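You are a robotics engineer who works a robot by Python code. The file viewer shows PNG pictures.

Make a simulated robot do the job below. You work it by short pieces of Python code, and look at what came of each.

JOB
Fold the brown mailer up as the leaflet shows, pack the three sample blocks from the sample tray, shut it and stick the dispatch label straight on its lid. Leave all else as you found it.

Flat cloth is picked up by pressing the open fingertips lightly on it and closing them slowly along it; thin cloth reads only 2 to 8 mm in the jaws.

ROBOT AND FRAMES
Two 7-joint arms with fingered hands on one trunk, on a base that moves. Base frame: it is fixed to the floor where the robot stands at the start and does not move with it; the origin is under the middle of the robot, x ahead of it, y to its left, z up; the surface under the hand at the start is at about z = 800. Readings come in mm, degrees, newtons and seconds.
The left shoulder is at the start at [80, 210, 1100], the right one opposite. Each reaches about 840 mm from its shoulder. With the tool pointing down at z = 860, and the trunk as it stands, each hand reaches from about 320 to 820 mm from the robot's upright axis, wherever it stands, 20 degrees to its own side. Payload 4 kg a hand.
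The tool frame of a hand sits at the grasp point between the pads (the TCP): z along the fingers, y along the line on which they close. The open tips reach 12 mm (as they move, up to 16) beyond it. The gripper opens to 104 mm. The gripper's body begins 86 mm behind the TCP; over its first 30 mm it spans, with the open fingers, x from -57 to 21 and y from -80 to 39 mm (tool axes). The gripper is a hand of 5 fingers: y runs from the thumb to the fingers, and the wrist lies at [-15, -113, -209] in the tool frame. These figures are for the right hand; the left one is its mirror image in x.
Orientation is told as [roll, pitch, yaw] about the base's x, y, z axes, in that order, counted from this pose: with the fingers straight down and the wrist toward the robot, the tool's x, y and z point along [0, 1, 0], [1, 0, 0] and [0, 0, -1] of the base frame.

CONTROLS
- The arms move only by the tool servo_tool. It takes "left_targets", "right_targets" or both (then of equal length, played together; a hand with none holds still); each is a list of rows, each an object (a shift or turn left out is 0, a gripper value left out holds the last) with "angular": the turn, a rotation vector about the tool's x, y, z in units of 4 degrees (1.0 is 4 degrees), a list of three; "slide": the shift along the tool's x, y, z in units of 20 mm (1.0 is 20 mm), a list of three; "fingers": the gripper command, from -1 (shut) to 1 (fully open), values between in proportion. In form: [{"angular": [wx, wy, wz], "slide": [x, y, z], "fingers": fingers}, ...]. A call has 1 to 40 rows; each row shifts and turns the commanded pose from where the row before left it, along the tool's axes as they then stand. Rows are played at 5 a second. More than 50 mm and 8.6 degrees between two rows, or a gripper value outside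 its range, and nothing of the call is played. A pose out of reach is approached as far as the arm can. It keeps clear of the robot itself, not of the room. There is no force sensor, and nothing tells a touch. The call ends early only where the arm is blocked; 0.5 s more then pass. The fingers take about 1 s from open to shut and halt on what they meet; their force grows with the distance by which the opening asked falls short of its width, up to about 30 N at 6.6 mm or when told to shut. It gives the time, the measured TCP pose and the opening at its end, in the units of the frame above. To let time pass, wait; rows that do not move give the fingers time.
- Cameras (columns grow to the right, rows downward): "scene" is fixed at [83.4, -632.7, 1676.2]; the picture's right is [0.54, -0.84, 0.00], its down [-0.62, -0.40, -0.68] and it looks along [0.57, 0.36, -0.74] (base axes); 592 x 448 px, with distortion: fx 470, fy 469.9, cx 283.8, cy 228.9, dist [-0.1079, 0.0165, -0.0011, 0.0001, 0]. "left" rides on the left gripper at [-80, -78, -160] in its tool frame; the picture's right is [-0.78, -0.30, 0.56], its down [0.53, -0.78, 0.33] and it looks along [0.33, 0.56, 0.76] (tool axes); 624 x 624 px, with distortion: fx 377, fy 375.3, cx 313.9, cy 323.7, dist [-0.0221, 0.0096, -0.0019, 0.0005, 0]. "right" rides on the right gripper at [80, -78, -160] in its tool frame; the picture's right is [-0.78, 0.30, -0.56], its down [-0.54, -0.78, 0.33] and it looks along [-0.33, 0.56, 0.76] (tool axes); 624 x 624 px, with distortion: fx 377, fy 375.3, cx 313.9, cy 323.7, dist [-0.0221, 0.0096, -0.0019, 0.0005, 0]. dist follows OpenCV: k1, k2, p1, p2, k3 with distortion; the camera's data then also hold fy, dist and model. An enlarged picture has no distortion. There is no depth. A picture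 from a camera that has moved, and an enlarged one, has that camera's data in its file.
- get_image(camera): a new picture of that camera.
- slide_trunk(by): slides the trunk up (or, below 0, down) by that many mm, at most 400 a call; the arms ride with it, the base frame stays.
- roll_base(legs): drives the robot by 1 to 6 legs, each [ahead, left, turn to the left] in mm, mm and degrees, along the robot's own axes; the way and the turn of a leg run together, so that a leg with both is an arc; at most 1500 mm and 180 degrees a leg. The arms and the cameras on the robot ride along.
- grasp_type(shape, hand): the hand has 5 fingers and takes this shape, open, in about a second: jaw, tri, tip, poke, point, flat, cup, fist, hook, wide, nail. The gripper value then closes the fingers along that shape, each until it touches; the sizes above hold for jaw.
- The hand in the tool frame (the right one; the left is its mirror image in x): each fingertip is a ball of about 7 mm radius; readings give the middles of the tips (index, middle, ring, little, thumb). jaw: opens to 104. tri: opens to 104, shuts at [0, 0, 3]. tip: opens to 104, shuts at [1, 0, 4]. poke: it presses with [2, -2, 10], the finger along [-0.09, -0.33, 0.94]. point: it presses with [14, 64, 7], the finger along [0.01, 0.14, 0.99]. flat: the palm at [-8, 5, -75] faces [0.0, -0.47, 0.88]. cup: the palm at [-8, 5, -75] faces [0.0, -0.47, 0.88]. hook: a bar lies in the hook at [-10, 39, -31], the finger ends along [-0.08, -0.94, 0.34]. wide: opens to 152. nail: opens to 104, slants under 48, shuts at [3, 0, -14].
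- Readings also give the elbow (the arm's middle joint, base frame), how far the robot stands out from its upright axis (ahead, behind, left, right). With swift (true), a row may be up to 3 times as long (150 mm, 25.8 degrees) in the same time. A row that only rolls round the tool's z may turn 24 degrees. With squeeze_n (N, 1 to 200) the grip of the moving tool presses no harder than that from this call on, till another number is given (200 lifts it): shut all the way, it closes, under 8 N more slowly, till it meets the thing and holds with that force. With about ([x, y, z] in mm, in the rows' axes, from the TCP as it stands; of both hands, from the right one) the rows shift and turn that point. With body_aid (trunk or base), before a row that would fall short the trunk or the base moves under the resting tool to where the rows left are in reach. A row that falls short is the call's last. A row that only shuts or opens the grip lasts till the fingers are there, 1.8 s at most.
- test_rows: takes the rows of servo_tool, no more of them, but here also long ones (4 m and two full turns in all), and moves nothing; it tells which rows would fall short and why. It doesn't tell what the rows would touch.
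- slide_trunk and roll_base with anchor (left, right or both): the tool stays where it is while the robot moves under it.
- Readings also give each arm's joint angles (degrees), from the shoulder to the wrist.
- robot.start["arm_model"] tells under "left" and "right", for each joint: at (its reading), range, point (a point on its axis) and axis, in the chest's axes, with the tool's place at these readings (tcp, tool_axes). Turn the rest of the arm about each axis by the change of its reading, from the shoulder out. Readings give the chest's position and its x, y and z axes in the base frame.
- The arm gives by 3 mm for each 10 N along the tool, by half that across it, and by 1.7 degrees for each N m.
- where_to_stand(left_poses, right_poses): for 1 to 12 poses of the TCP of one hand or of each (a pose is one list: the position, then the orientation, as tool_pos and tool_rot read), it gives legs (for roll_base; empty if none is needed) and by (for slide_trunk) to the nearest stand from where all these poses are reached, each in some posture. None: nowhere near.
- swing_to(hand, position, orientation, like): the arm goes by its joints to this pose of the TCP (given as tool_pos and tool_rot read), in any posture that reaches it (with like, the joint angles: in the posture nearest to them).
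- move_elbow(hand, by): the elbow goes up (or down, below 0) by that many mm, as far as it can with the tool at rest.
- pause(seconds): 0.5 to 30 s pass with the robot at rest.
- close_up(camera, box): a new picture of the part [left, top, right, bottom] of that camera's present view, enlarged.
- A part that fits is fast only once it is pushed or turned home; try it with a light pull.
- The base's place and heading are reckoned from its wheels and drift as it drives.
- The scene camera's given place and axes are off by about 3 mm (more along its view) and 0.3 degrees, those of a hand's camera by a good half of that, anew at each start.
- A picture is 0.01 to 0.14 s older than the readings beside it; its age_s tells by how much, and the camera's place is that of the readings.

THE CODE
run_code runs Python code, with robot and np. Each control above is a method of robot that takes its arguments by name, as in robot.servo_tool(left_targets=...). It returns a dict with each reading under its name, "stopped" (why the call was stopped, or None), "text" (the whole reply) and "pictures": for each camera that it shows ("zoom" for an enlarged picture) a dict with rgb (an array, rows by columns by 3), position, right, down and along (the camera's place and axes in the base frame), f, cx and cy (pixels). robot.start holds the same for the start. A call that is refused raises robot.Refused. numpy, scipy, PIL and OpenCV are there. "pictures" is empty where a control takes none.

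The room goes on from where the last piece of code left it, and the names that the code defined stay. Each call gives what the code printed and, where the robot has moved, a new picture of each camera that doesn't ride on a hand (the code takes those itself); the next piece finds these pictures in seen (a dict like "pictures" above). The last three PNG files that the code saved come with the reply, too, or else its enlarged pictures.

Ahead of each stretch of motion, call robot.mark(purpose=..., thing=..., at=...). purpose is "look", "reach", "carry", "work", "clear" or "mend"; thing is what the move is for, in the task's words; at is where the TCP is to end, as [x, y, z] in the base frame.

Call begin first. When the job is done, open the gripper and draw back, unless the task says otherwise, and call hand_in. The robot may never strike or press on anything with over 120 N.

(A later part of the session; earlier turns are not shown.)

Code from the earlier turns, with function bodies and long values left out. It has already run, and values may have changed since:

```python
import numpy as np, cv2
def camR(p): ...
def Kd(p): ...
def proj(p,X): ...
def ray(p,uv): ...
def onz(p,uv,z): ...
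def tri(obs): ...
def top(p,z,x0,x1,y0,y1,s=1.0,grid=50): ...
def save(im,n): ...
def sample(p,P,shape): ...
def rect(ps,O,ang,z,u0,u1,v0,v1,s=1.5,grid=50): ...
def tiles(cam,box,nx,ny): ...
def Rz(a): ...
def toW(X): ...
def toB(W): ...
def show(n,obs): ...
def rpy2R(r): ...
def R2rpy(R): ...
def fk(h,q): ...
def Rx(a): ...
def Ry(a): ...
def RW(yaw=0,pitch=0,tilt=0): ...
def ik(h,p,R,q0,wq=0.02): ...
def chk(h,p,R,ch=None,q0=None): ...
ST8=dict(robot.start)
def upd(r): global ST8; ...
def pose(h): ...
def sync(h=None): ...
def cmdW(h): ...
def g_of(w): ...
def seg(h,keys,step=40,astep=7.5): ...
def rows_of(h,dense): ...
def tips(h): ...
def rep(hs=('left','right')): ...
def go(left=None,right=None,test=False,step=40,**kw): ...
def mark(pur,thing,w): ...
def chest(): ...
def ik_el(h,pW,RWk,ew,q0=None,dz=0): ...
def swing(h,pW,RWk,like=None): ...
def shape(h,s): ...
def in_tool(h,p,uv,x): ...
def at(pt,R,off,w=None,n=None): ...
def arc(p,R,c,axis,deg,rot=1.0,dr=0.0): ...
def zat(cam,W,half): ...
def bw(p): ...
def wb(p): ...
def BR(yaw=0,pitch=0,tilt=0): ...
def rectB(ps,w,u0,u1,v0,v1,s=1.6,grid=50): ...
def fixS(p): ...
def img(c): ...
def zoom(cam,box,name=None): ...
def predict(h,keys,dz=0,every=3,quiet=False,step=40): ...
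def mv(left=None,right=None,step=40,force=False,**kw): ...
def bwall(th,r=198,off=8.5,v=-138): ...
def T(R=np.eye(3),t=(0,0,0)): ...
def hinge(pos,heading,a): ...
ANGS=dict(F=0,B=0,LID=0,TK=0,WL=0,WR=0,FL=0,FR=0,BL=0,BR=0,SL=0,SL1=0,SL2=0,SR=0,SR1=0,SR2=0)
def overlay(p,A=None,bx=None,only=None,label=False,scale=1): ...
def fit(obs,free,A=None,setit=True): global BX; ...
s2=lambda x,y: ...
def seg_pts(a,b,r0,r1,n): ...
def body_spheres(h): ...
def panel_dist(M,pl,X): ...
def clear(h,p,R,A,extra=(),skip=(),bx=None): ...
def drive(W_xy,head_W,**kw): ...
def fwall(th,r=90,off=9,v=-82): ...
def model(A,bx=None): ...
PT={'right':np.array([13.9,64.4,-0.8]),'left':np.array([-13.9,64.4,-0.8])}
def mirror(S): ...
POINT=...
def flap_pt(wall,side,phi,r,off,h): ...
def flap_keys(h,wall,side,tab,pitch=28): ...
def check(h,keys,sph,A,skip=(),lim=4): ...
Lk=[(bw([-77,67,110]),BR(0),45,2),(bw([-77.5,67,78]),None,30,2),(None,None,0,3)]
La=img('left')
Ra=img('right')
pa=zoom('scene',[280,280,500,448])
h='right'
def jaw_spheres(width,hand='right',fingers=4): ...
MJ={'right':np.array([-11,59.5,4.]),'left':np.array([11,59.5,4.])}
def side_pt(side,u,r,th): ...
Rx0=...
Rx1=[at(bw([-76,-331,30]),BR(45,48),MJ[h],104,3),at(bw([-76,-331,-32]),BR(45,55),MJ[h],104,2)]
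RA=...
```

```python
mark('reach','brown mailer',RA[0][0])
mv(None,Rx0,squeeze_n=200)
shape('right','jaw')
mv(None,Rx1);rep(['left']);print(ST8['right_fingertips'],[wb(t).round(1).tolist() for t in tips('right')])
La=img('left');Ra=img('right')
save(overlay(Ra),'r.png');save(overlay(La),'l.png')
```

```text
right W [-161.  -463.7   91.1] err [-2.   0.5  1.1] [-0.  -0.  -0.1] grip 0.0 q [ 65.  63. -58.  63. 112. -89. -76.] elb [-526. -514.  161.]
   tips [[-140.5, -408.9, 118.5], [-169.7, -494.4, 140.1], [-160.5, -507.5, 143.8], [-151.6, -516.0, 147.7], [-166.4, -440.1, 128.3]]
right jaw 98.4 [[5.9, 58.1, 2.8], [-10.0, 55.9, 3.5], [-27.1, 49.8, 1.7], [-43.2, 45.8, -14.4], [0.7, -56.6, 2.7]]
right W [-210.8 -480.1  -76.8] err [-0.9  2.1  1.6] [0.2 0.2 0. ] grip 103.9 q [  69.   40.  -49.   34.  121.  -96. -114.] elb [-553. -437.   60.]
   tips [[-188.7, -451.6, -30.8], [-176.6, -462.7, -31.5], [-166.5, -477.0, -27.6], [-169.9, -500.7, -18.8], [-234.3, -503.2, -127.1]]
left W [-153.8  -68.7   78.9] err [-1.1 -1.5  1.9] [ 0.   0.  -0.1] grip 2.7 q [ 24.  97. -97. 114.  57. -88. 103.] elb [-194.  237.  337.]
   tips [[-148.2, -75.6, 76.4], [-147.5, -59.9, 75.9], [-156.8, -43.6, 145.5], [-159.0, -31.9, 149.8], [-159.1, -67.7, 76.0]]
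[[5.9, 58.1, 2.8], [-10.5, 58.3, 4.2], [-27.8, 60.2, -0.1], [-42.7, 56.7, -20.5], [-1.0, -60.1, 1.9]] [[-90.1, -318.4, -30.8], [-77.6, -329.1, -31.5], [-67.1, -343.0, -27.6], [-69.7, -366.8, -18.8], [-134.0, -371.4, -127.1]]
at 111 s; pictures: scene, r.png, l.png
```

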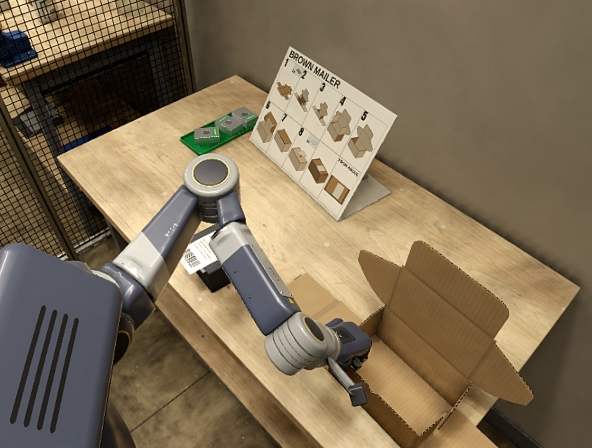

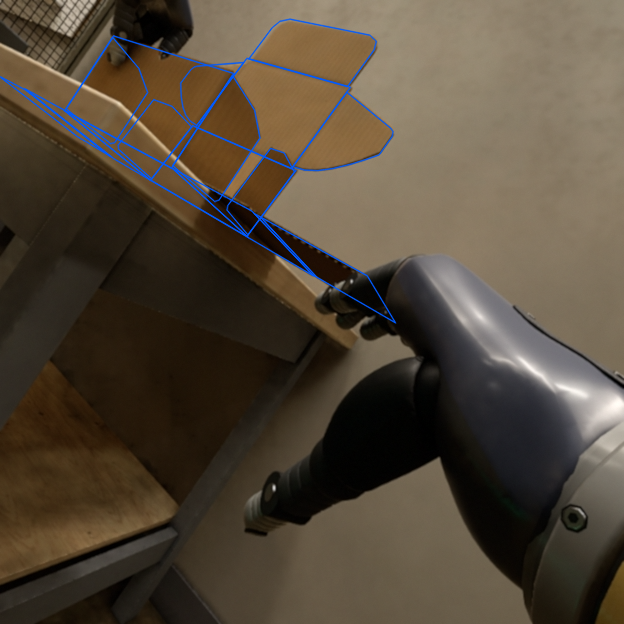

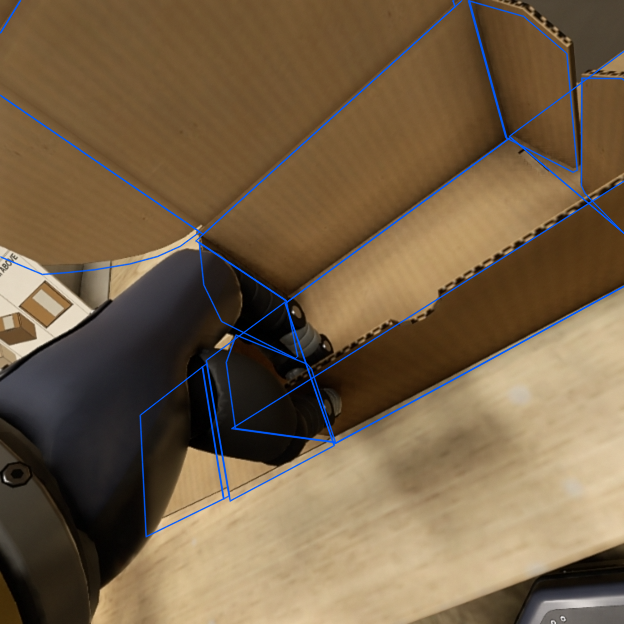

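```python
mark('work','brown mailer',RA[-1][0])
mv(None,RA);rep(['left']);print(ST8['right_fingertips'],[wb(t).round(1).tolist() for t in tips('right')])
ANGS.update(SR=88,SR1=5,SR2=5,BR=89,FR=89)
La=img('left');Ra=img('right');pa=zoom('scene',[330,280,550,448])
save(overlay(Ra),'r.png');save(overlay(La),'l.png');save(overlay(pa,scale=2),'a.png')
```

```text
right W [-108.5 -290.7  133.5] err [-0.5  0.2  3. ] [0.1 0.1 0. ] grip 103.9 q [  37.   65.  -54.   47.  129. -100.  -86.] elb [-404. -467.  164.]
   tips [[-111.4, -246.7, 173.6], [-94.9, -246.7, 171.0], [-77.8, -249.4, 175.4], [-64.0, -267.1, 187.6], [-110.4, -332.5, 90.3]]
left W [-154.   -68.4   80. ] err [-1.3 -1.2  3. ] [-0.1  0.  -0.1] grip 3.0 q [ 24.  97. -97. 114.  56. -88. 103.] elb [-193.  239.  338.]
   tips [[-148.4, -75.3, 77.5], [-147.9, -58.2, 76.7], [-157.0, -43.1, 146.6], [-159.2, -31.5, 150.8], [-159.3, -67.3, 77.1]]
[[5.9, 59.3, 1.6], [-10.5, 58.3, 4.2], [-27.8, 60.2, -0.1], [-42.7, 56.7, -20.5], [-1.0, -60.1, 1.9]] [[-19.4, -111.0, 173.6], [-3.0, -110.5, 171.0], [14.3, -112.7, 175.4], [28.6, -129.9, 187.6], [-15.6, -196.7, 90.3]]
at 113 s; pictures: scene, r.png, l.png, a.png
```

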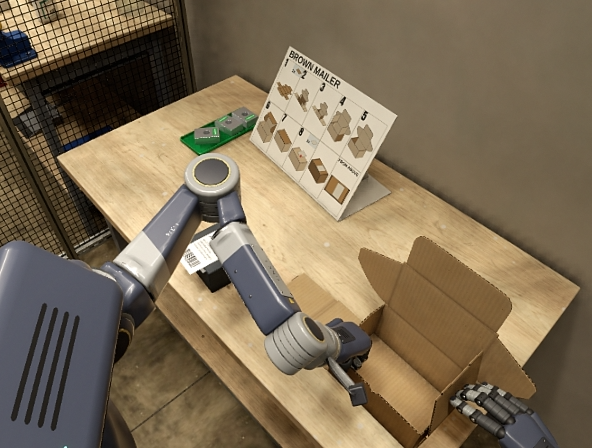

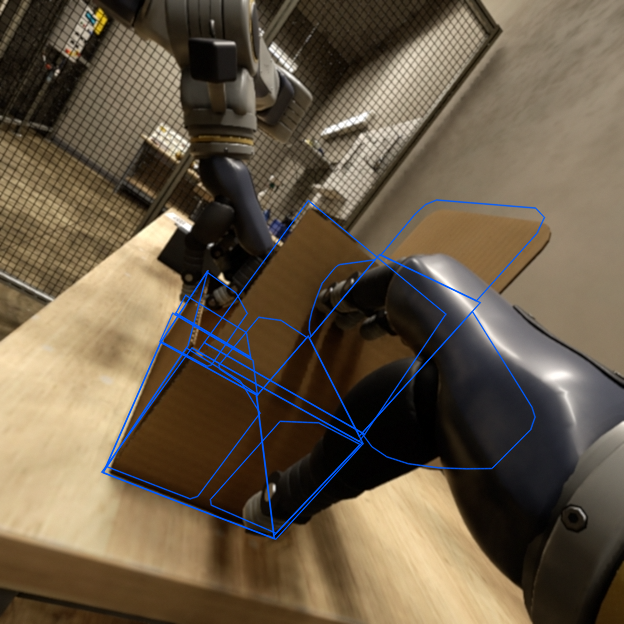

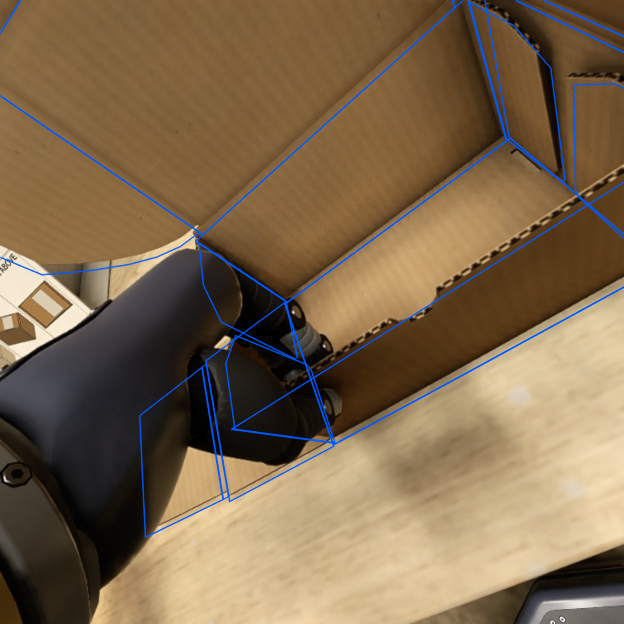

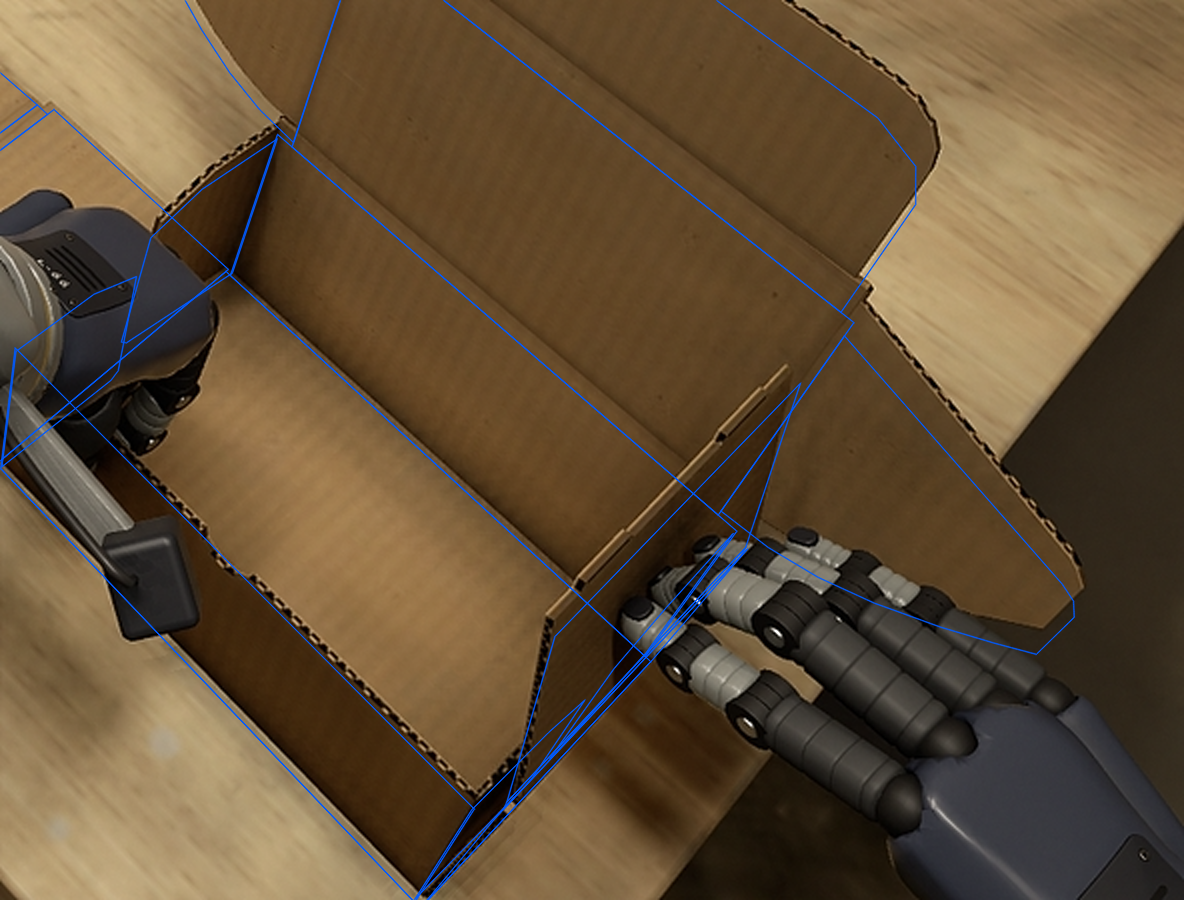

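```python
obs=[(pa,'LID',1,s2(868,286)),(pa,'WR',6,s2(1047,628)),(pa,'B',2,s2(283,119)),(pa,'BL',3,s2(156,224)),(pa,'SR2',2,s2(788,366)),(pa,'SR2',1,s2(548,620)),(pa,'SR',1,s2(509,808)),(pa,'F',2,s2(476,795)),(pa,'base',0,s2(424,893)),(pa,'base',2,s2(232,269)),(Ra,'SR2',1,(313,204)),(Ra,'SR',1,(192,352)),(Ra,'SR',0,(109,470)),(Ra,'SR',3,(277,537)),(La,'base',3,(335,438))]
fit(obs,['u','v','th','F','B','SR','SR2'])
def MJw(h,w): return np.array([-11 if h=='right' else 11,w/2+7.2,4.2])
def roll_pt(side,psi,r,u=-2,off=8.5):
    t=np.radians(psi);s0=107-6.5*min(1,psi/150)
    return bw([u,side*(s0-r*np.sin(t)+off*np.cos(t)),105.5+r*np.cos(t)+off*np.sin(t)])
TR=[(18,60,44,92),(33,56,43,78),(48,52,42,66),(62,49,40,58),(74,48,35,56)]
RB=[at(roll_pt(-1,ps,r),BR(90,pt),MJw('right',w),w,1) for ps,r,pt,w in TR]
for k,t in zip(RB,TR): print(t[0],'thumb',wb(k[0]+k[1]@np.array([0,-t[3]/2-8,2])).round(),clear('right',k[0],k[1],{**ANGS,'SR':90,'SR1':t[0]/2,'SR2':t[0]/2},jaw_spheres(t[3])))
predict('right',RB);go(None,RB,test=True)
```

```text
{'u': np.float64(-85.1), 'v': np.float64(-134.6), 'th': np.float64(-1.5), 'F': np.float64(88.5), 'B': np.float64(84.6), 'SR': np.float64(86.6), 'SR2': np.float64(9.7)} res mm [2.5 0.6 1.  1.4 1.2 0.9 2.3 0.9 1.6 3.5 1.9 3.  1.9 1.9 4.7]
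18 thumb [ -13. -174.   92.] [('SR2', (-1, [6.0, 53.0, 4.0])), ('WR', (41, [-42.0, 24.0, -88.0])), ('LID', (46, [-43.0, 53.0, -16.0]))]
33 thumb [ -13. -152.   95.] [('SR2', (-2, [6.0, 46.0, 4.0])), ('SR', (36, [0.0, -46.0, 2.0])), ('SR1', (37, [0.0, -46.0, 2.0]))]
48 thumb [ -13. -134.   94.] [('SR2', (-3, [6.0, 40.0, 4.0])), ('SR', (18, [0.0, -40.0, 2.0])), ('FR', (20, [0.0, -40.0, 2.0]))]
62 thumb [ -13. -123.   91.] [('SR2', (-4, [6.0, 36.0, 4.0])), ('SR', (7, [0.0, -36.0, 2.0])), ('FR', (9, [0.0, -36.0, 2.0]))]
74 thumb [ -13. -120.   88.] [('SR2', (-4, [6.0, 35.0, 4.0])), ('SR', (4, [0.0, -35.0, 2.0])), ('FR', (6, [0.0, -35.0, 2.0]))]
2 [-101. -239.  123.] err 0.0 [ 33.  64. -55.  50. 127. -95. -85.] elb [-389. -449.  158.] wr [ -92. -463.  203.]
4 [-101. -225.  110.] err 0.0 [ 33.  65. -58.  54. 123. -92. -82.] elb [-387. -451.  163.] wr [ -91. -439.  217.]
5 rows: every row is in reach
right fingertips at the last pose, as now bent (base frame): [[479.0, -641.0, 945.0], [495.0, -646.0, 943.0], [510.0, -652.0, 947.0], [521.0, -670.0, 962.0], [455.0, -736.0, 877.0]]
at 113 s; pictures: scene
```

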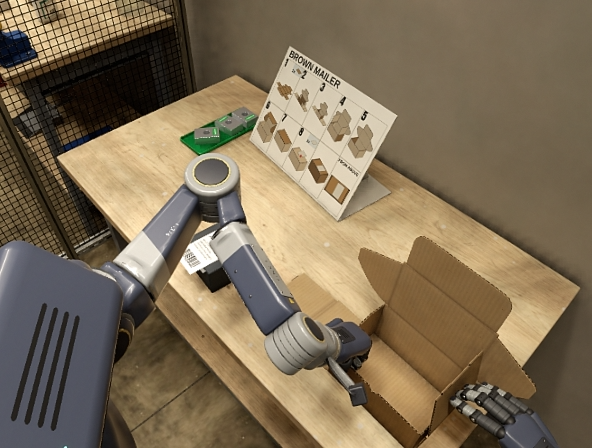

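```python
RB[-1]=RB[-1][:3]+(2,)
mv(None,RB);rep(['left']);print(ST8['right_fingertips'],[wb(t).round(1).tolist() for t in tips('right')])
ANGS.update(SR=90,SR1=38,SR2=36)
La=img('left');Ra=img('right');pa=zoom('scene',[330,280,550,448]);pb=zoom('right',[100,230,420,550])
save(overlay(pb),'r.png');save(overlay(La),'l.png');save(overlay(pa,scale=2),'a.png')
```

```text
right W [-100.6 -225.3  111.6] err [0.  0.1 1.4] [ 0.1 -0.1  0.1] grip 52.9 q [ 33.  65. -59.  55. 124. -91. -82.] elb [-390. -455.  162.]
   tips [[-106.5, -195.5, 128.2], [-88.5, -195.1, 128.0], [-73.7, -196.6, 132.5], [-56.7, -202.7, 143.3], [-100.4, -250.5, 90.7]]
left W [-154.1  -67.9   80. ] err [-1.4 -0.7  3. ] [-0.1  0.  -0.1] grip 3.0 q [ 24.  97. -97. 114.  57. -88. 103.] elb [-193.  237.  337.]
   tips [[-148.6, -74.8, 77.5], [-148.1, -57.7, 76.7], [-157.2, -42.7, 146.6], [-159.4, -31.0, 150.8], [-159.4, -66.8, 77.1]]
[[6.6, 33.8, 3.4], [-11.3, 34.4, 4.1], [-26.2, 36.0, -0.2], [-43.3, 37.6, -12.3], [-0.8, -32.6, 2.6]] [[-19.7, -61.5, 128.2], [-1.8, -60.6, 128.0], [13.1, -61.7, 132.5], [30.2, -67.3, 143.3], [-12.1, -116.3, 90.7]]
at 115 s; pictures: scene, r.png, l.png, a.png
```

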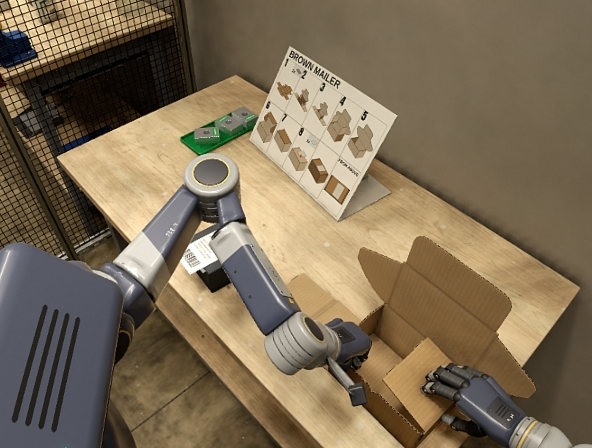

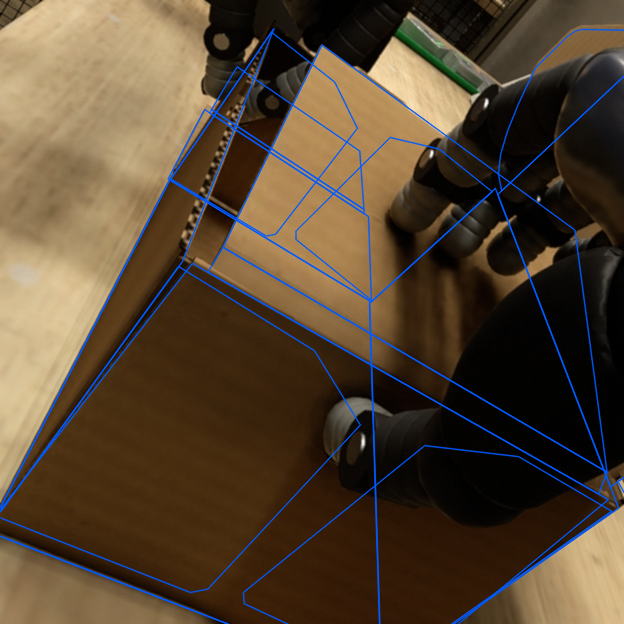

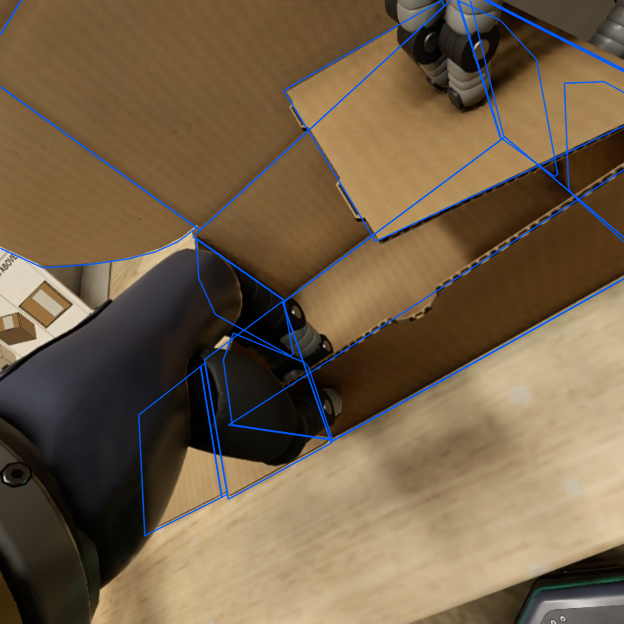

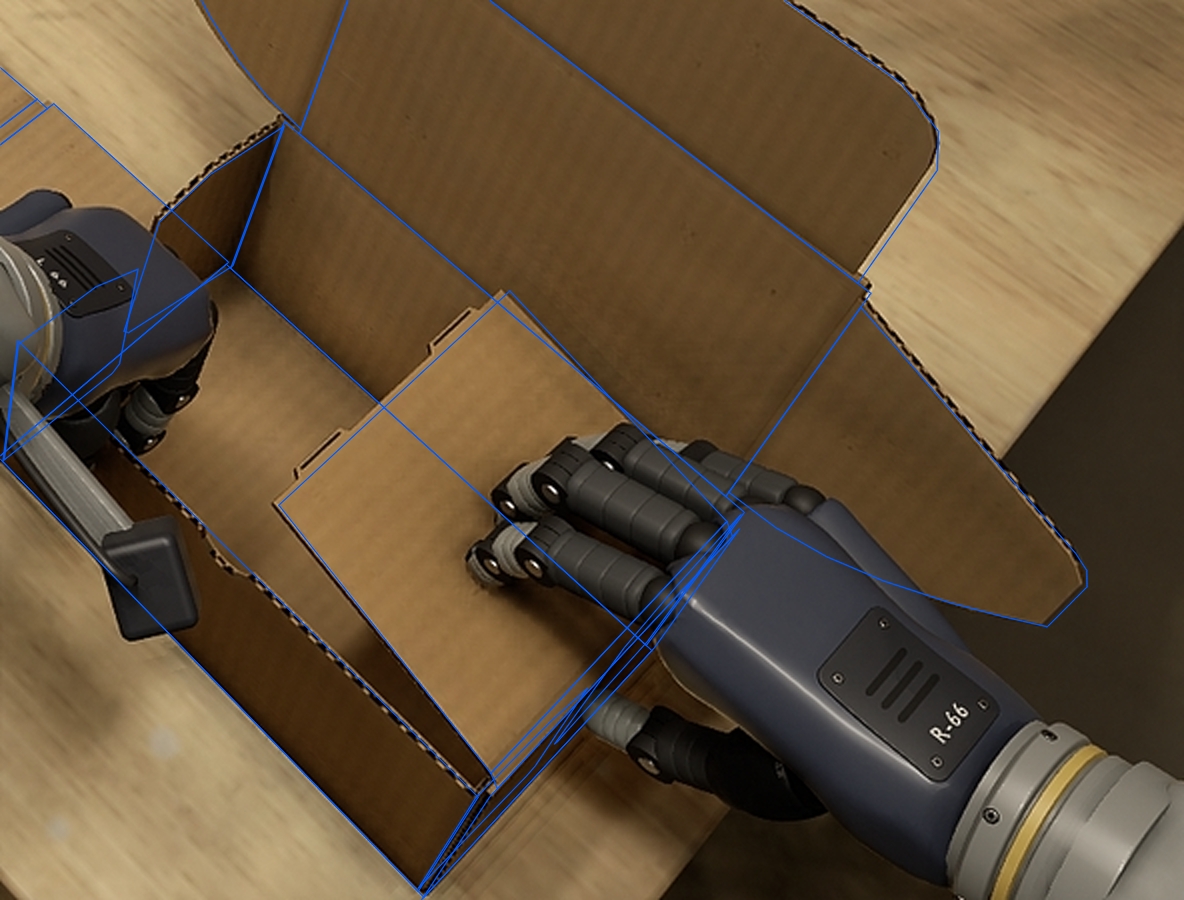

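```python
def TJ(w): return np.array([0,-(w/2+6),2.6])
def thumb_key(side,s,wt,pitch,w,n=1,u=-12): return at(bw([u,side*s,wt]),BR(-90*side,pitch),TJ(w),w,n)
RC=[thumb_key(-1,116.5,86,27,56),thumb_key(-1,116.5,81,19,56),thumb_key(-1,116.5,76,11,56),thumb_key(-1,116.5,69,4,56),thumb_key(-1,116.5,60,0,56)]
mark('work','brown mailer',bw([-12,-104,52]))
mv(None,RC);rep(['left']);print(ST8['right_fingertips'],[wb(t).round(1).tolist() for t in tips('right')])
ANGS.update(SR=90,SR1=70,SR2=68)
La=img('left');Ra=img('right');pa=zoom('scene',[330,280,550,448]);pb=zoom('right',[60,200,460,600])
save(overlay(pb),'r.png');save(overlay(La),'l.png');save(overlay(pa,scale=2),'a.png')
```

```text
right W [ -99.4 -215.6   65.3] err [-0.   1.2  2.7] [0.3 0.1 0.1] grip 56.2 q [ 28.  76. -73.  66. 104. -84. -66.] elb [-359. -457.  220.]
   tips [[-104.3, -181.1, 61.7], [-87.4, -179.4, 61.7], [-72.3, -180.2, 65.6], [-56.0, -180.0, 76.8], [-100.4, -252.2, 63.2]]
left W [-154.1  -67.9   80. ] err [-1.4 -0.7  3. ] [-0.2  0.  -0.1] grip 3.0 q [ 24.  97. -97. 114.  56. -88. 103.] elb [-192.  239.  340.]
   tips [[-148.6, -74.8, 77.5], [-148.1, -57.7, 76.7], [-157.2, -42.6, 146.5], [-159.4, -30.9, 150.8], [-159.4, -66.8, 77.1]]
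[[5.8, 34.3, 3.8], [-11.0, 36.4, 3.8], [-26.2, 36.0, -0.2], [-42.4, 36.7, -11.4], [0.1, -36.7, 1.9]] [[-17.9, -47.0, 61.7], [-1.1, -44.9, 61.7], [14.1, -45.3, 65.6], [30.3, -44.6, 76.8], [-12.1, -118.0, 63.2]]
at 117 s; pictures: scene, r.png, l.png, a.png
```

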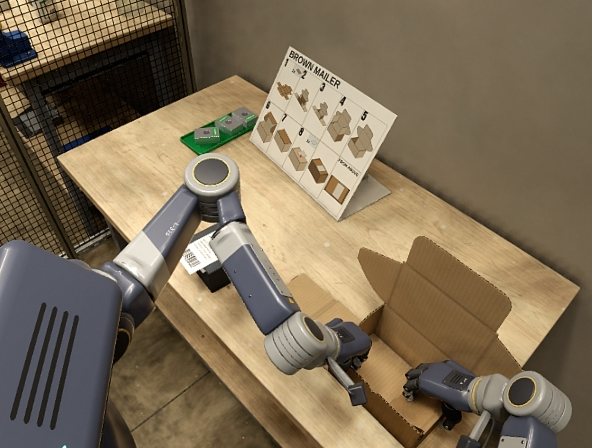

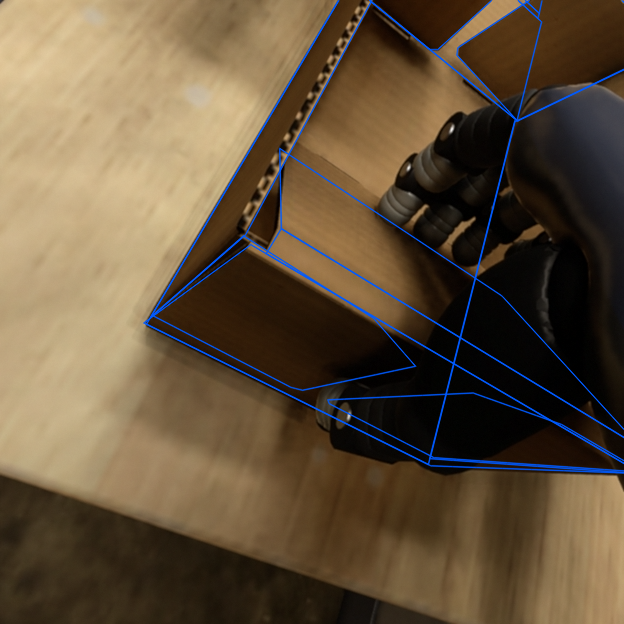

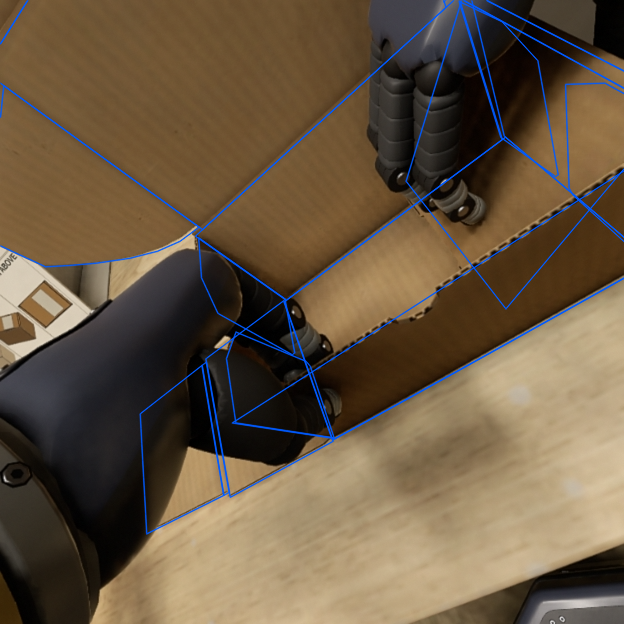

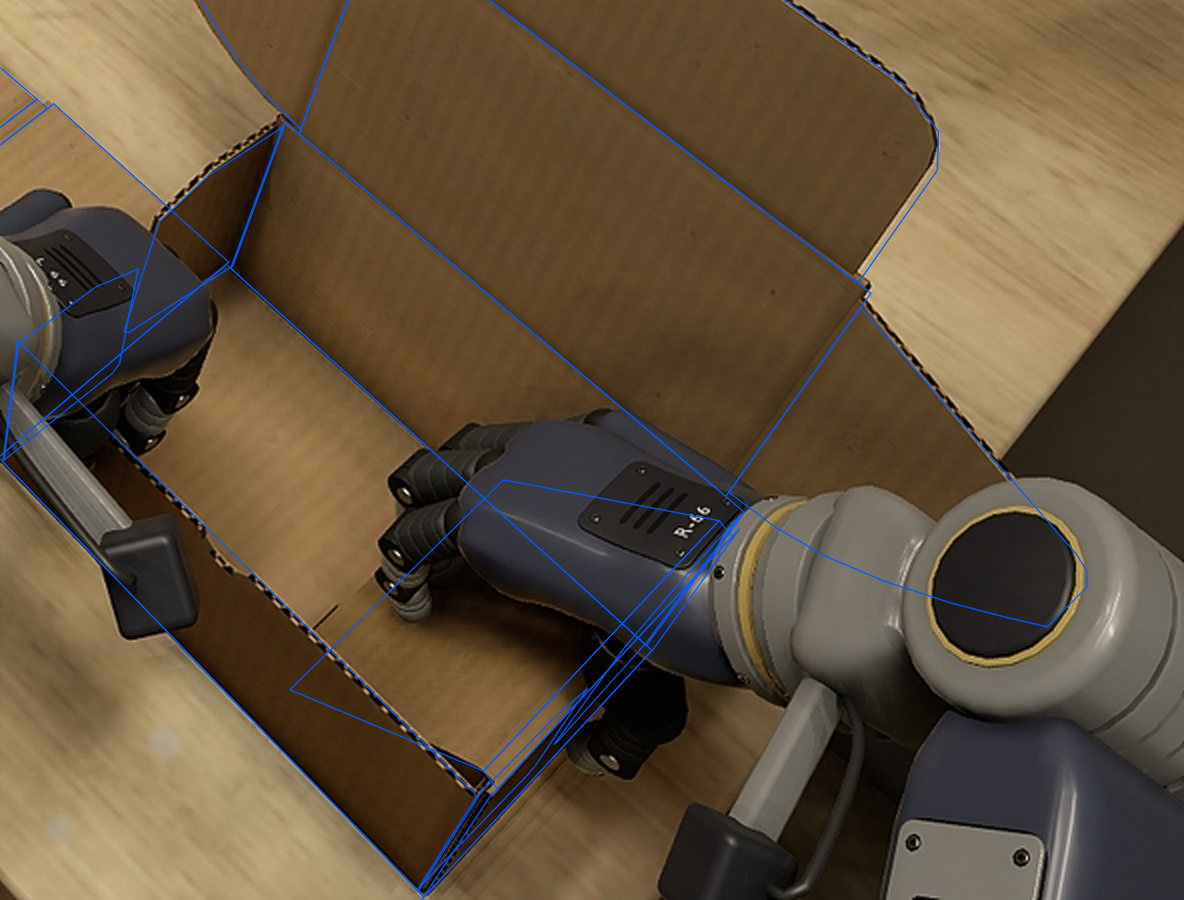

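```python
def TJ(w): return np.array([0,-(w/2+7.5),2.4])
RD=[thumb_key(-1,116,56,0,45),thumb_key(-1,116,52,0,34),thumb_key(-1,116,49,0,23),thumb_key(-1,116,47,0,13),thumb_key(-1,116,46,0,7,2)]
mv(None,RD,squeeze_n=15);rep(['left']);print(ST8['right_fingertips'],[wb(t).round(1).tolist() for t in tips('right')])
ANGS.update(SR=90,SR1=90,SR2=90)
La=img('left');Ra=img('right');pa=zoom('scene',[330,280,550,448]);pb=zoom('right',[60,200,460,600]);pc=zoom('left',[400,20,624,244])
save(overlay(pb),'r.png');save(overlay(pc),'l.png');save(overlay(pa,scale=2),'a.png')
```

```text
right W [-100.9 -235.6   50. ] err [-0.9  3.6  1.6] [0.3 0.1 0.1] grip 33.0 q [ 30.  75. -74.  64. 104. -84. -70.] elb [-368. -462.  216.]
   tips [[-106.5, -211.9, 46.7], [-89.3, -211.8, 47.6], [-73.0, -208.6, 50.3], [-57.4, -214.3, 62.1], [-100.9, -251.5, 49.5]]
left W [-154.1  -67.9   80. ] err [-1.4 -0.7  3. ] [-0.1  0.  -0.2] grip 3.0 q [ 24.  97. -97. 114.  57. -88. 103.] elb [-198.  241.  337.]
   tips [[-148.6, -74.8, 77.5], [-148.1, -57.7, 76.7], [-157.1, -42.7, 146.6], [-159.3, -31.0, 150.8], [-159.4, -66.8, 77.1]]
[[6.2, 23.5, 3.4], [-11.0, 24.1, 2.5], [-27.2, 27.7, -0.2], [-42.9, 22.4, -12.1], [-0.4, -15.9, 0.4]] [[-19.3, -77.9, 46.7], [-2.1, -77.3, 47.6], [14.1, -73.7, 50.3], [29.9, -79.0, 62.1], [-12.6, -117.3, 49.5]]
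at 118 s; pictures: scene, r.png, l.png, a.png
```

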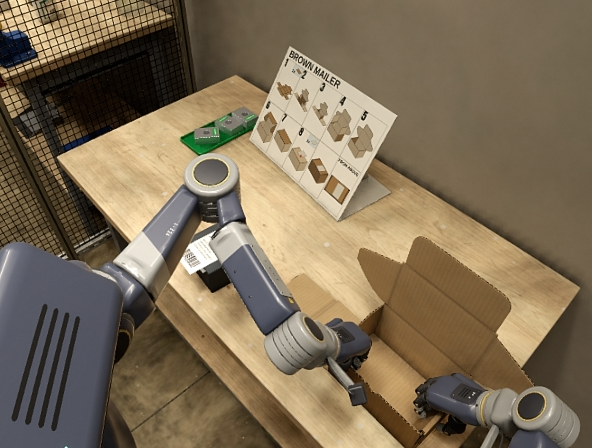

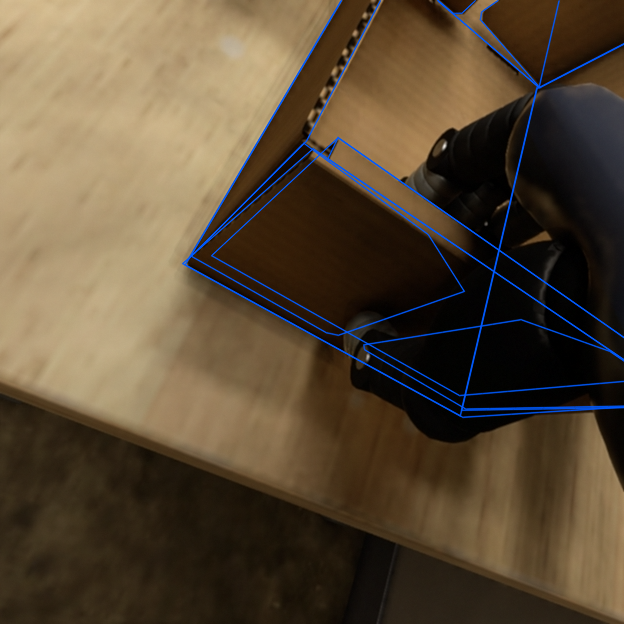

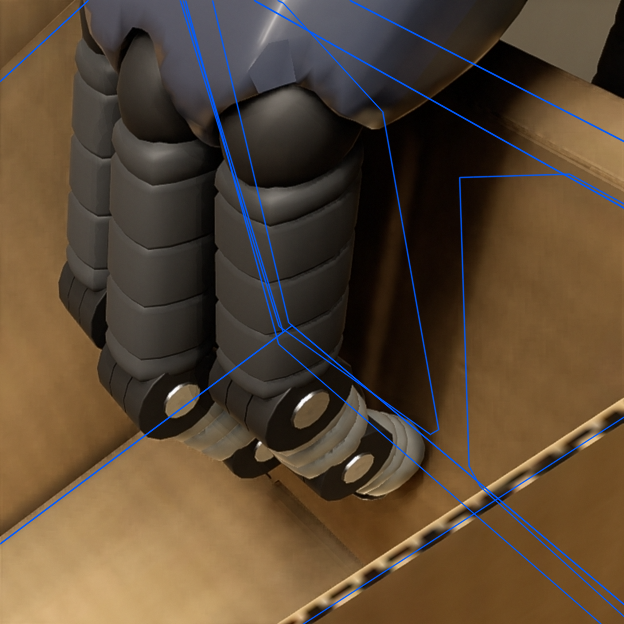

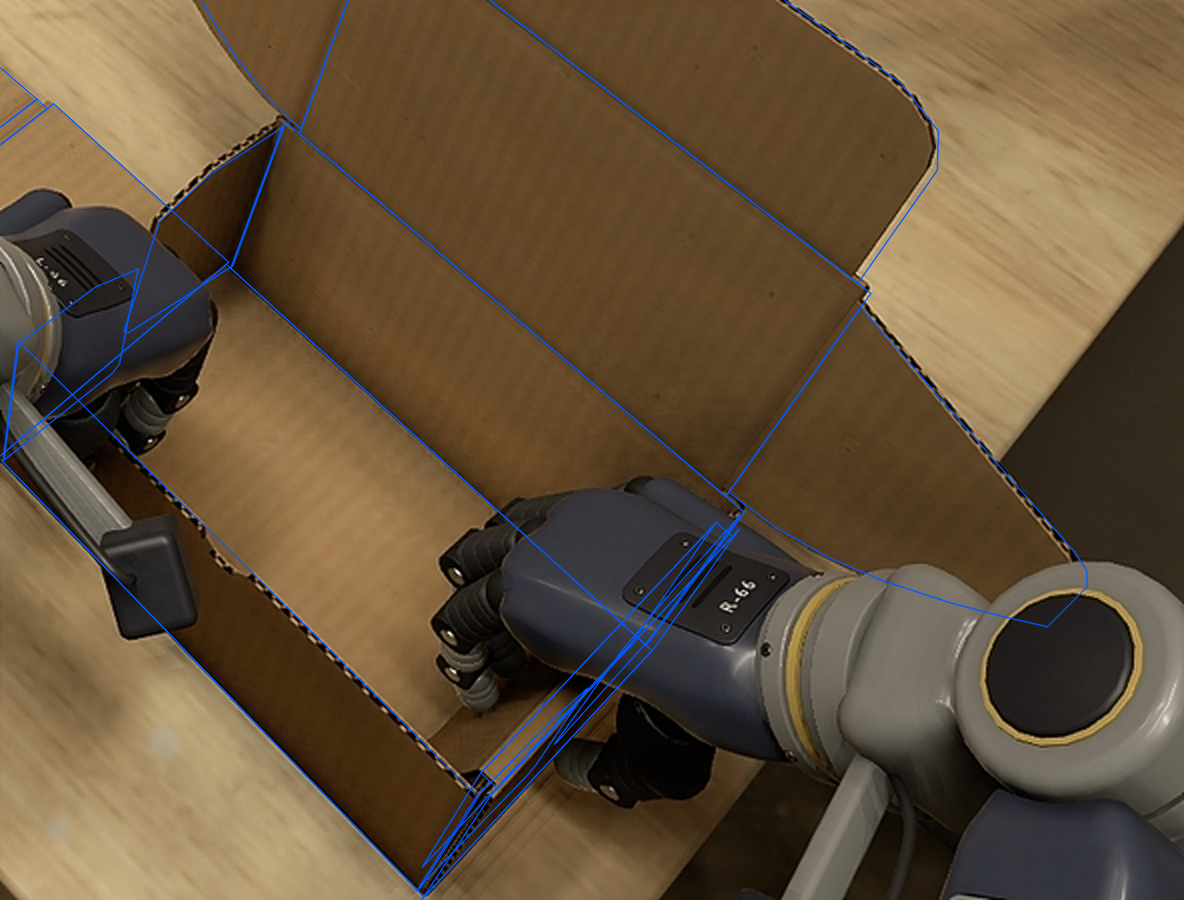

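```python
mv(None,[(None,None,0,3)],squeeze_n=28);rep(['left']);print(ST8['right_fingertips'],[wb(t).round(1).tolist() for t in tips('right')],ST8['time'])
pa=zoom('scene',[390,370,489,445]);pb=zoom('right',[150,230,400,480]);pc=zoom('left',[400,20,624,244])
save(overlay(pb),'r.png');save(overlay(pc),'l.png');save(overlay(pa,scale=2),'a.png')
```

```text
right W [-100.7 -237.2   50.9] err [-0.8  2.   2.5] [ 0.4  0.1 -0. ] grip 21.8 q [ 30.  75. -74.  64. 104. -84. -70.] elb [-368. -462.  216.]
   tips [[-106.2, -219.6, 48.2], [-89.2, -219.4, 48.0], [-74.1, -217.3, 52.2], [-58.1, -223.3, 64.6], [-101.9, -248.1, 49.0]]
left W [-154.2  -68.1   79.9] err [-1.5 -0.9  2.9] [-0.1  0.  -0.2] grip 2.9 q [ 24.  97. -97. 114.  57. -88. 103.] elb [-198.  241.  337.]
   tips [[-148.6, -75.0, 77.4], [-148.1, -57.9, 76.6], [-157.2, -42.9, 146.5], [-159.4, -31.2, 150.7], [-159.4, -67.0, 77.0]]
[[6.0, 17.4, 2.8], [-11.0, 18.1, 3.0], [-26.1, 20.6, -1.2], [-42.2, 15.2, -13.7], [0.9, -10.9, 1.8]] [[-18.8, -85.6, 48.2], [-1.8, -84.9, 48.0], [13.3, -82.4, 52.2], [29.4, -87.9, 64.6], [-13.7, -113.9, 49.0]] 119.5
at 120 s; pictures: scene, r.png, l.png, a.png
```

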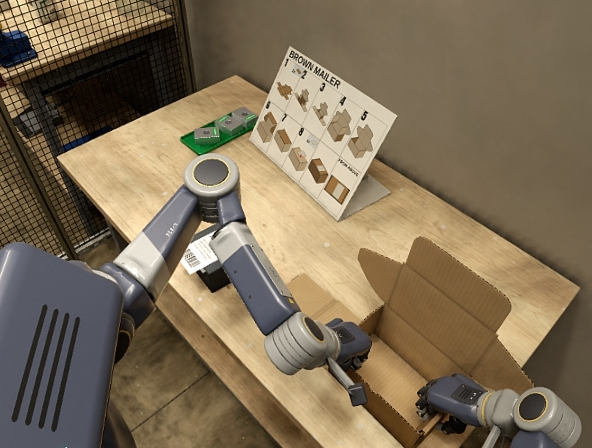

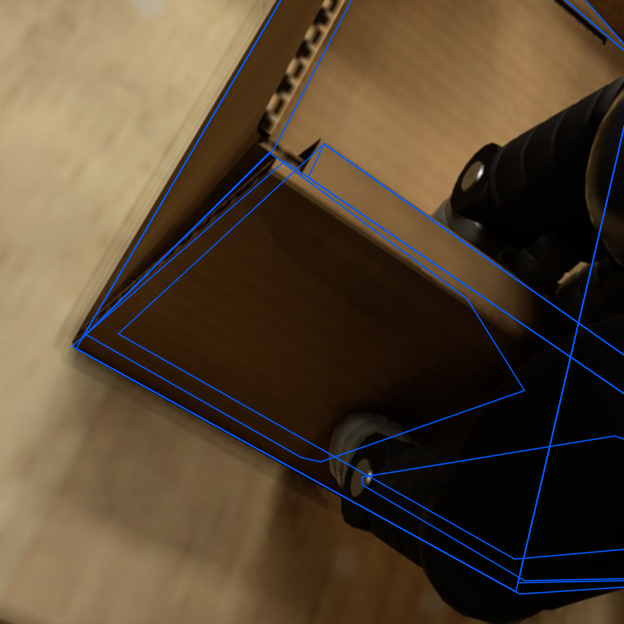

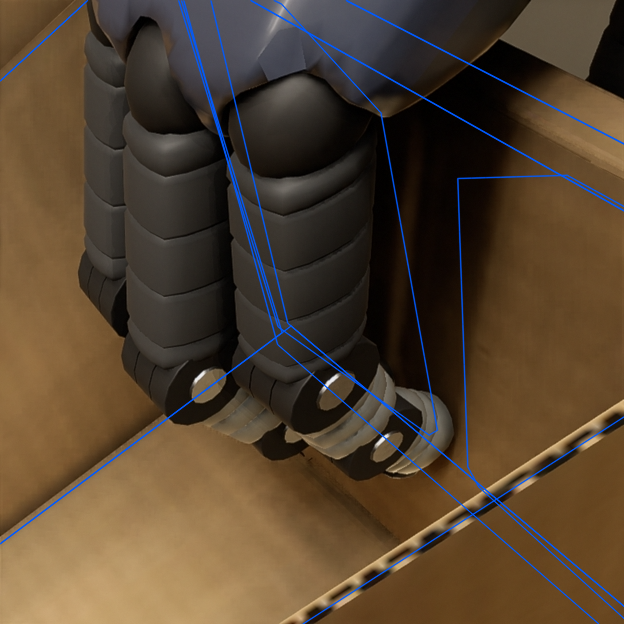

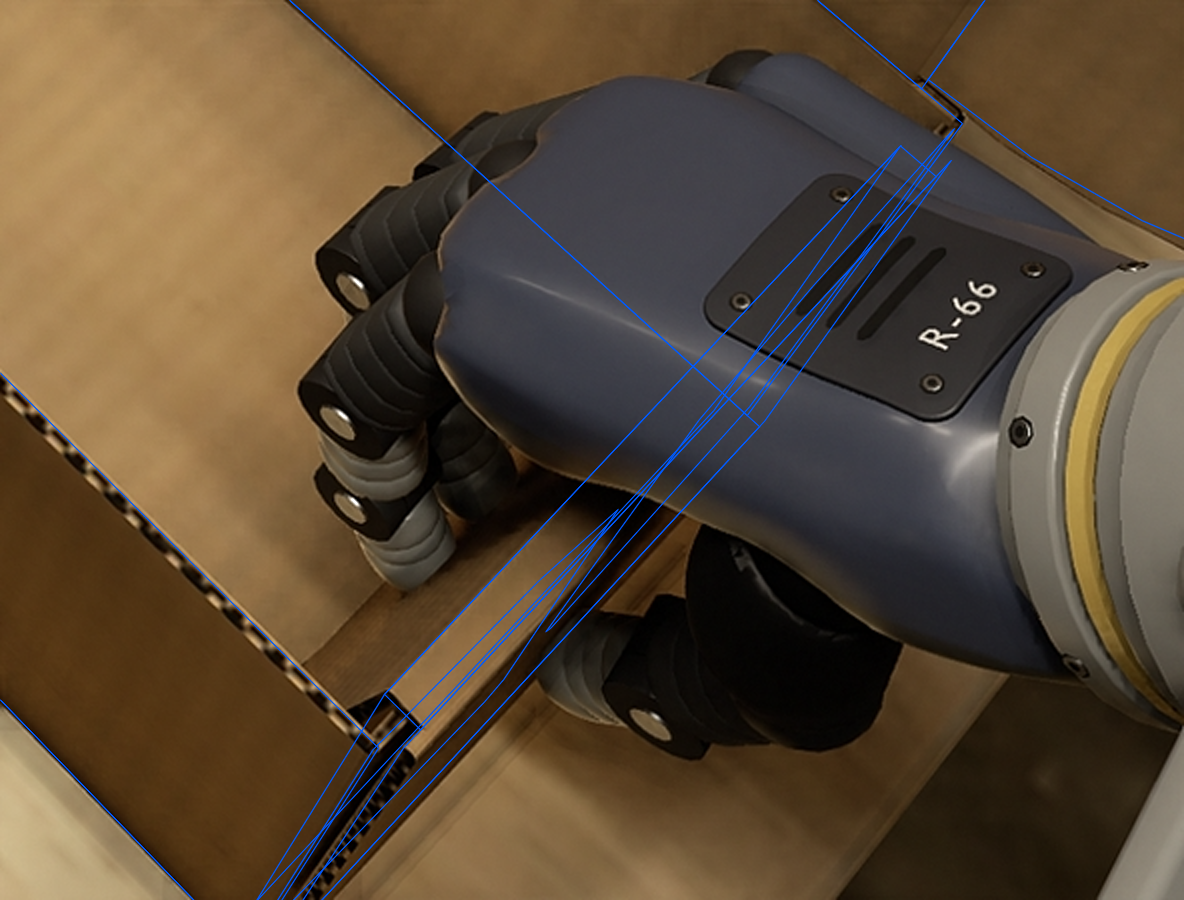

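```python
r=upd(robot.pause(seconds=2));rep(['right']);print(ST8['right_fingertips'],[wb(t).round(1).tolist() for t in tips('right')],ST8['time'])
pa=zoom('scene',[390,370,489,445]);pc=zoom('left',[470,90,590,210])
save(pc['rgb'],'l.png');save(overlay(pa,scale=2),'a.png')
```

```text
right W [ -99.8 -239.1   51.1] err [0.1 0.1 2.7] [0.2 0.1 0.2] grip 10.8 q [ 31.  75. -74.  64. 104. -84. -70.] elb [-368. -462.  216.]
   tips [[-105.6, -228.2, 48.3], [-88.2, -226.8, 47.6], [-72.9, -226.9, 51.5], [-57.0, -227.0, 63.5], [-99.4, -246.4, 50.2]]
[[6.0, 10.8, 2.8], [-11.4, 12.6, 3.5], [-26.6, 12.9, -0.4], [-42.5, 13.2, -12.4], [-0.6, -7.3, 0.9]] [[-17.9, -94.1, 48.3], [-0.5, -92.3, 47.6], [14.7, -91.9, 51.5], [30.6, -91.6, 63.5], [-11.3, -112.2, 50.2]] 122.2
at 122 s; pictures: scene, l.png, a.png
```

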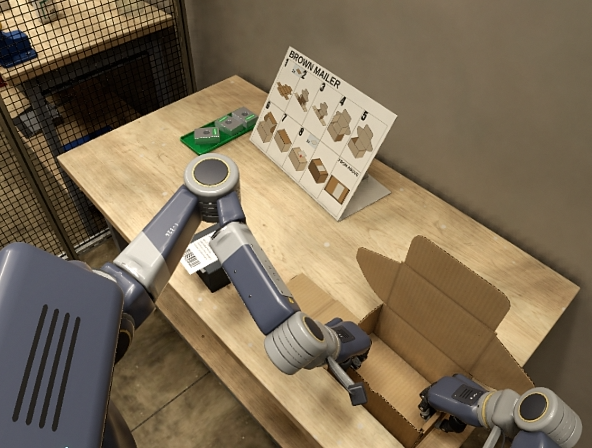

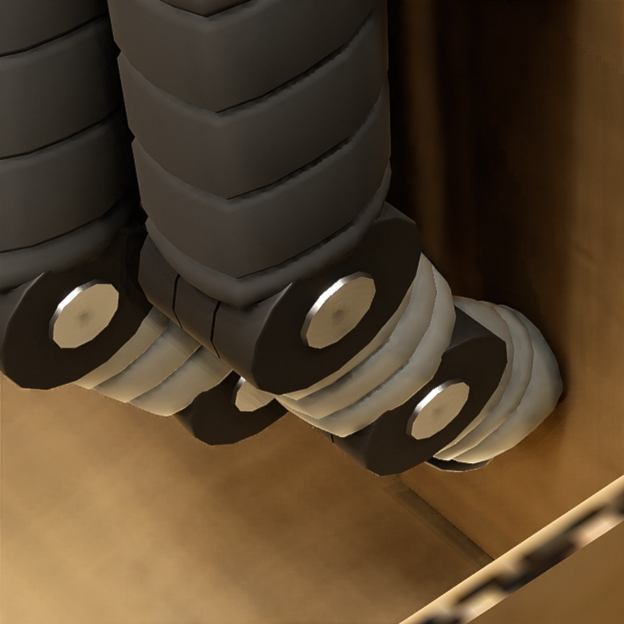

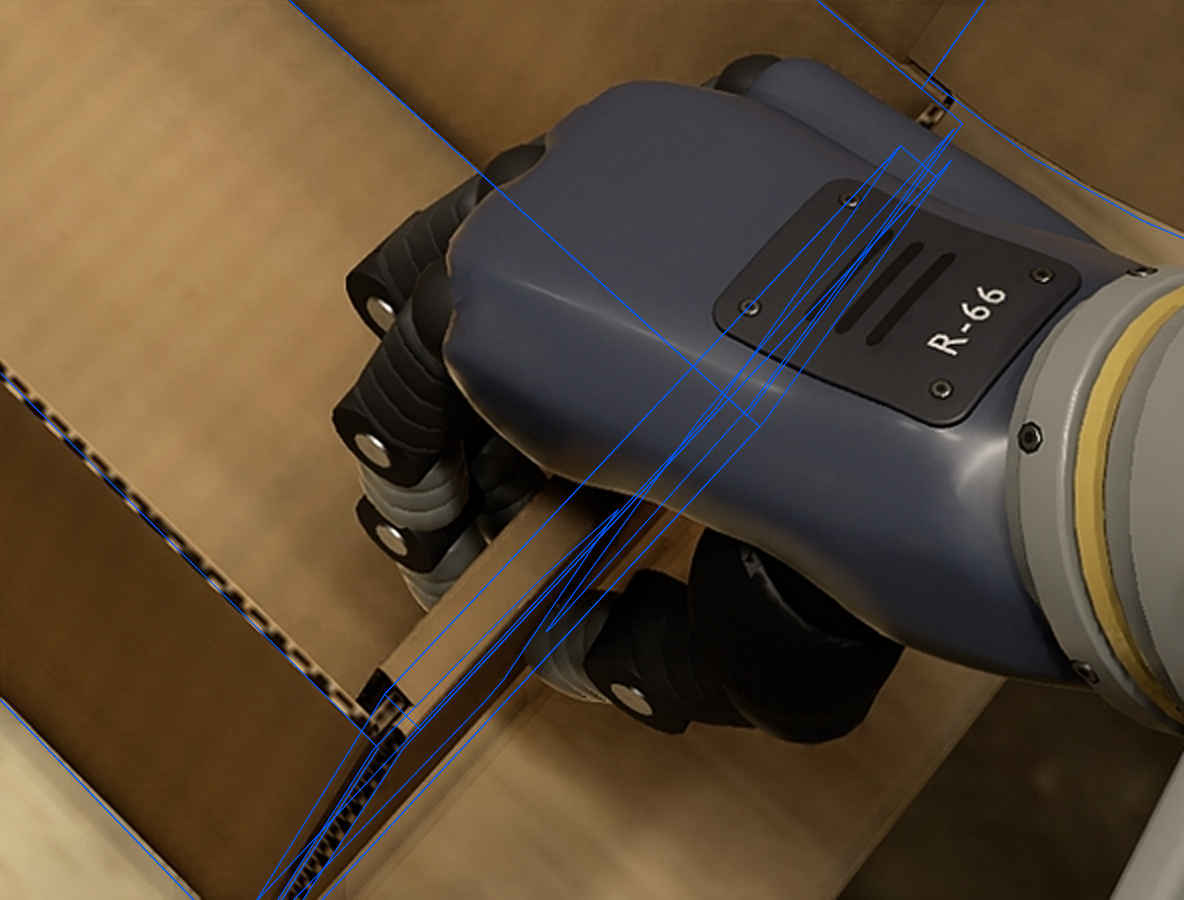

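```python
r=upd(robot.pause(seconds=0.7));print(ST8['right_grip_width'],ST8['right_fingertips'])
pc0=zoom('left',[450,60,610,220])
mv(None,[(None,None,32,3)]);print(ST8['right_fingertips'],[wb(t).round(1).tolist() for t in tips('right')])
pa=zoom('scene',[390,370,489,445]);pc=zoom('left',[450,60,610,220])
save(np.hstack([pc0['rgb'],pc['rgb']]),'l.png');save(overlay(pa,scale=2),'a.png')
```

```text
10.8 [[6.0, 10.8, 2.8], [-11.4, 12.6, 3.5], [-26.6, 12.9, -0.4], [-42.5, 13.2, -12.4], [-0.6, -7.3, 0.9]]
right W [-100.3 -237.4   50.9] err [-0.4  1.8  2.5] [0.2 0.1 0.1] grip 29.7 q [ 30.  75. -74.  64. 104. -84. -70.] elb [-368. -462.  216.]
   tips [[-105.3, -214.5, 46.3], [-88.8, -215.2, 47.1], [-71.9, -214.9, 50.7], [-57.2, -213.4, 62.6], [-100.7, -261.1, 47.8]]
[[5.5, 22.8, 4.7], [-11.0, 22.5, 3.9], [-27.9, 23.2, 0.2], [-42.5, 25.1, -11.7], [-0.3, -23.7, 3.0]] [[-18.0, -80.4, 46.3], [-1.5, -80.7, 47.1], [15.4, -80.0, 50.7], [30.0, -78.1, 62.6], [-12.1, -126.9, 47.8]]
at 124 s; pictures: scene, l.png, a.png
```

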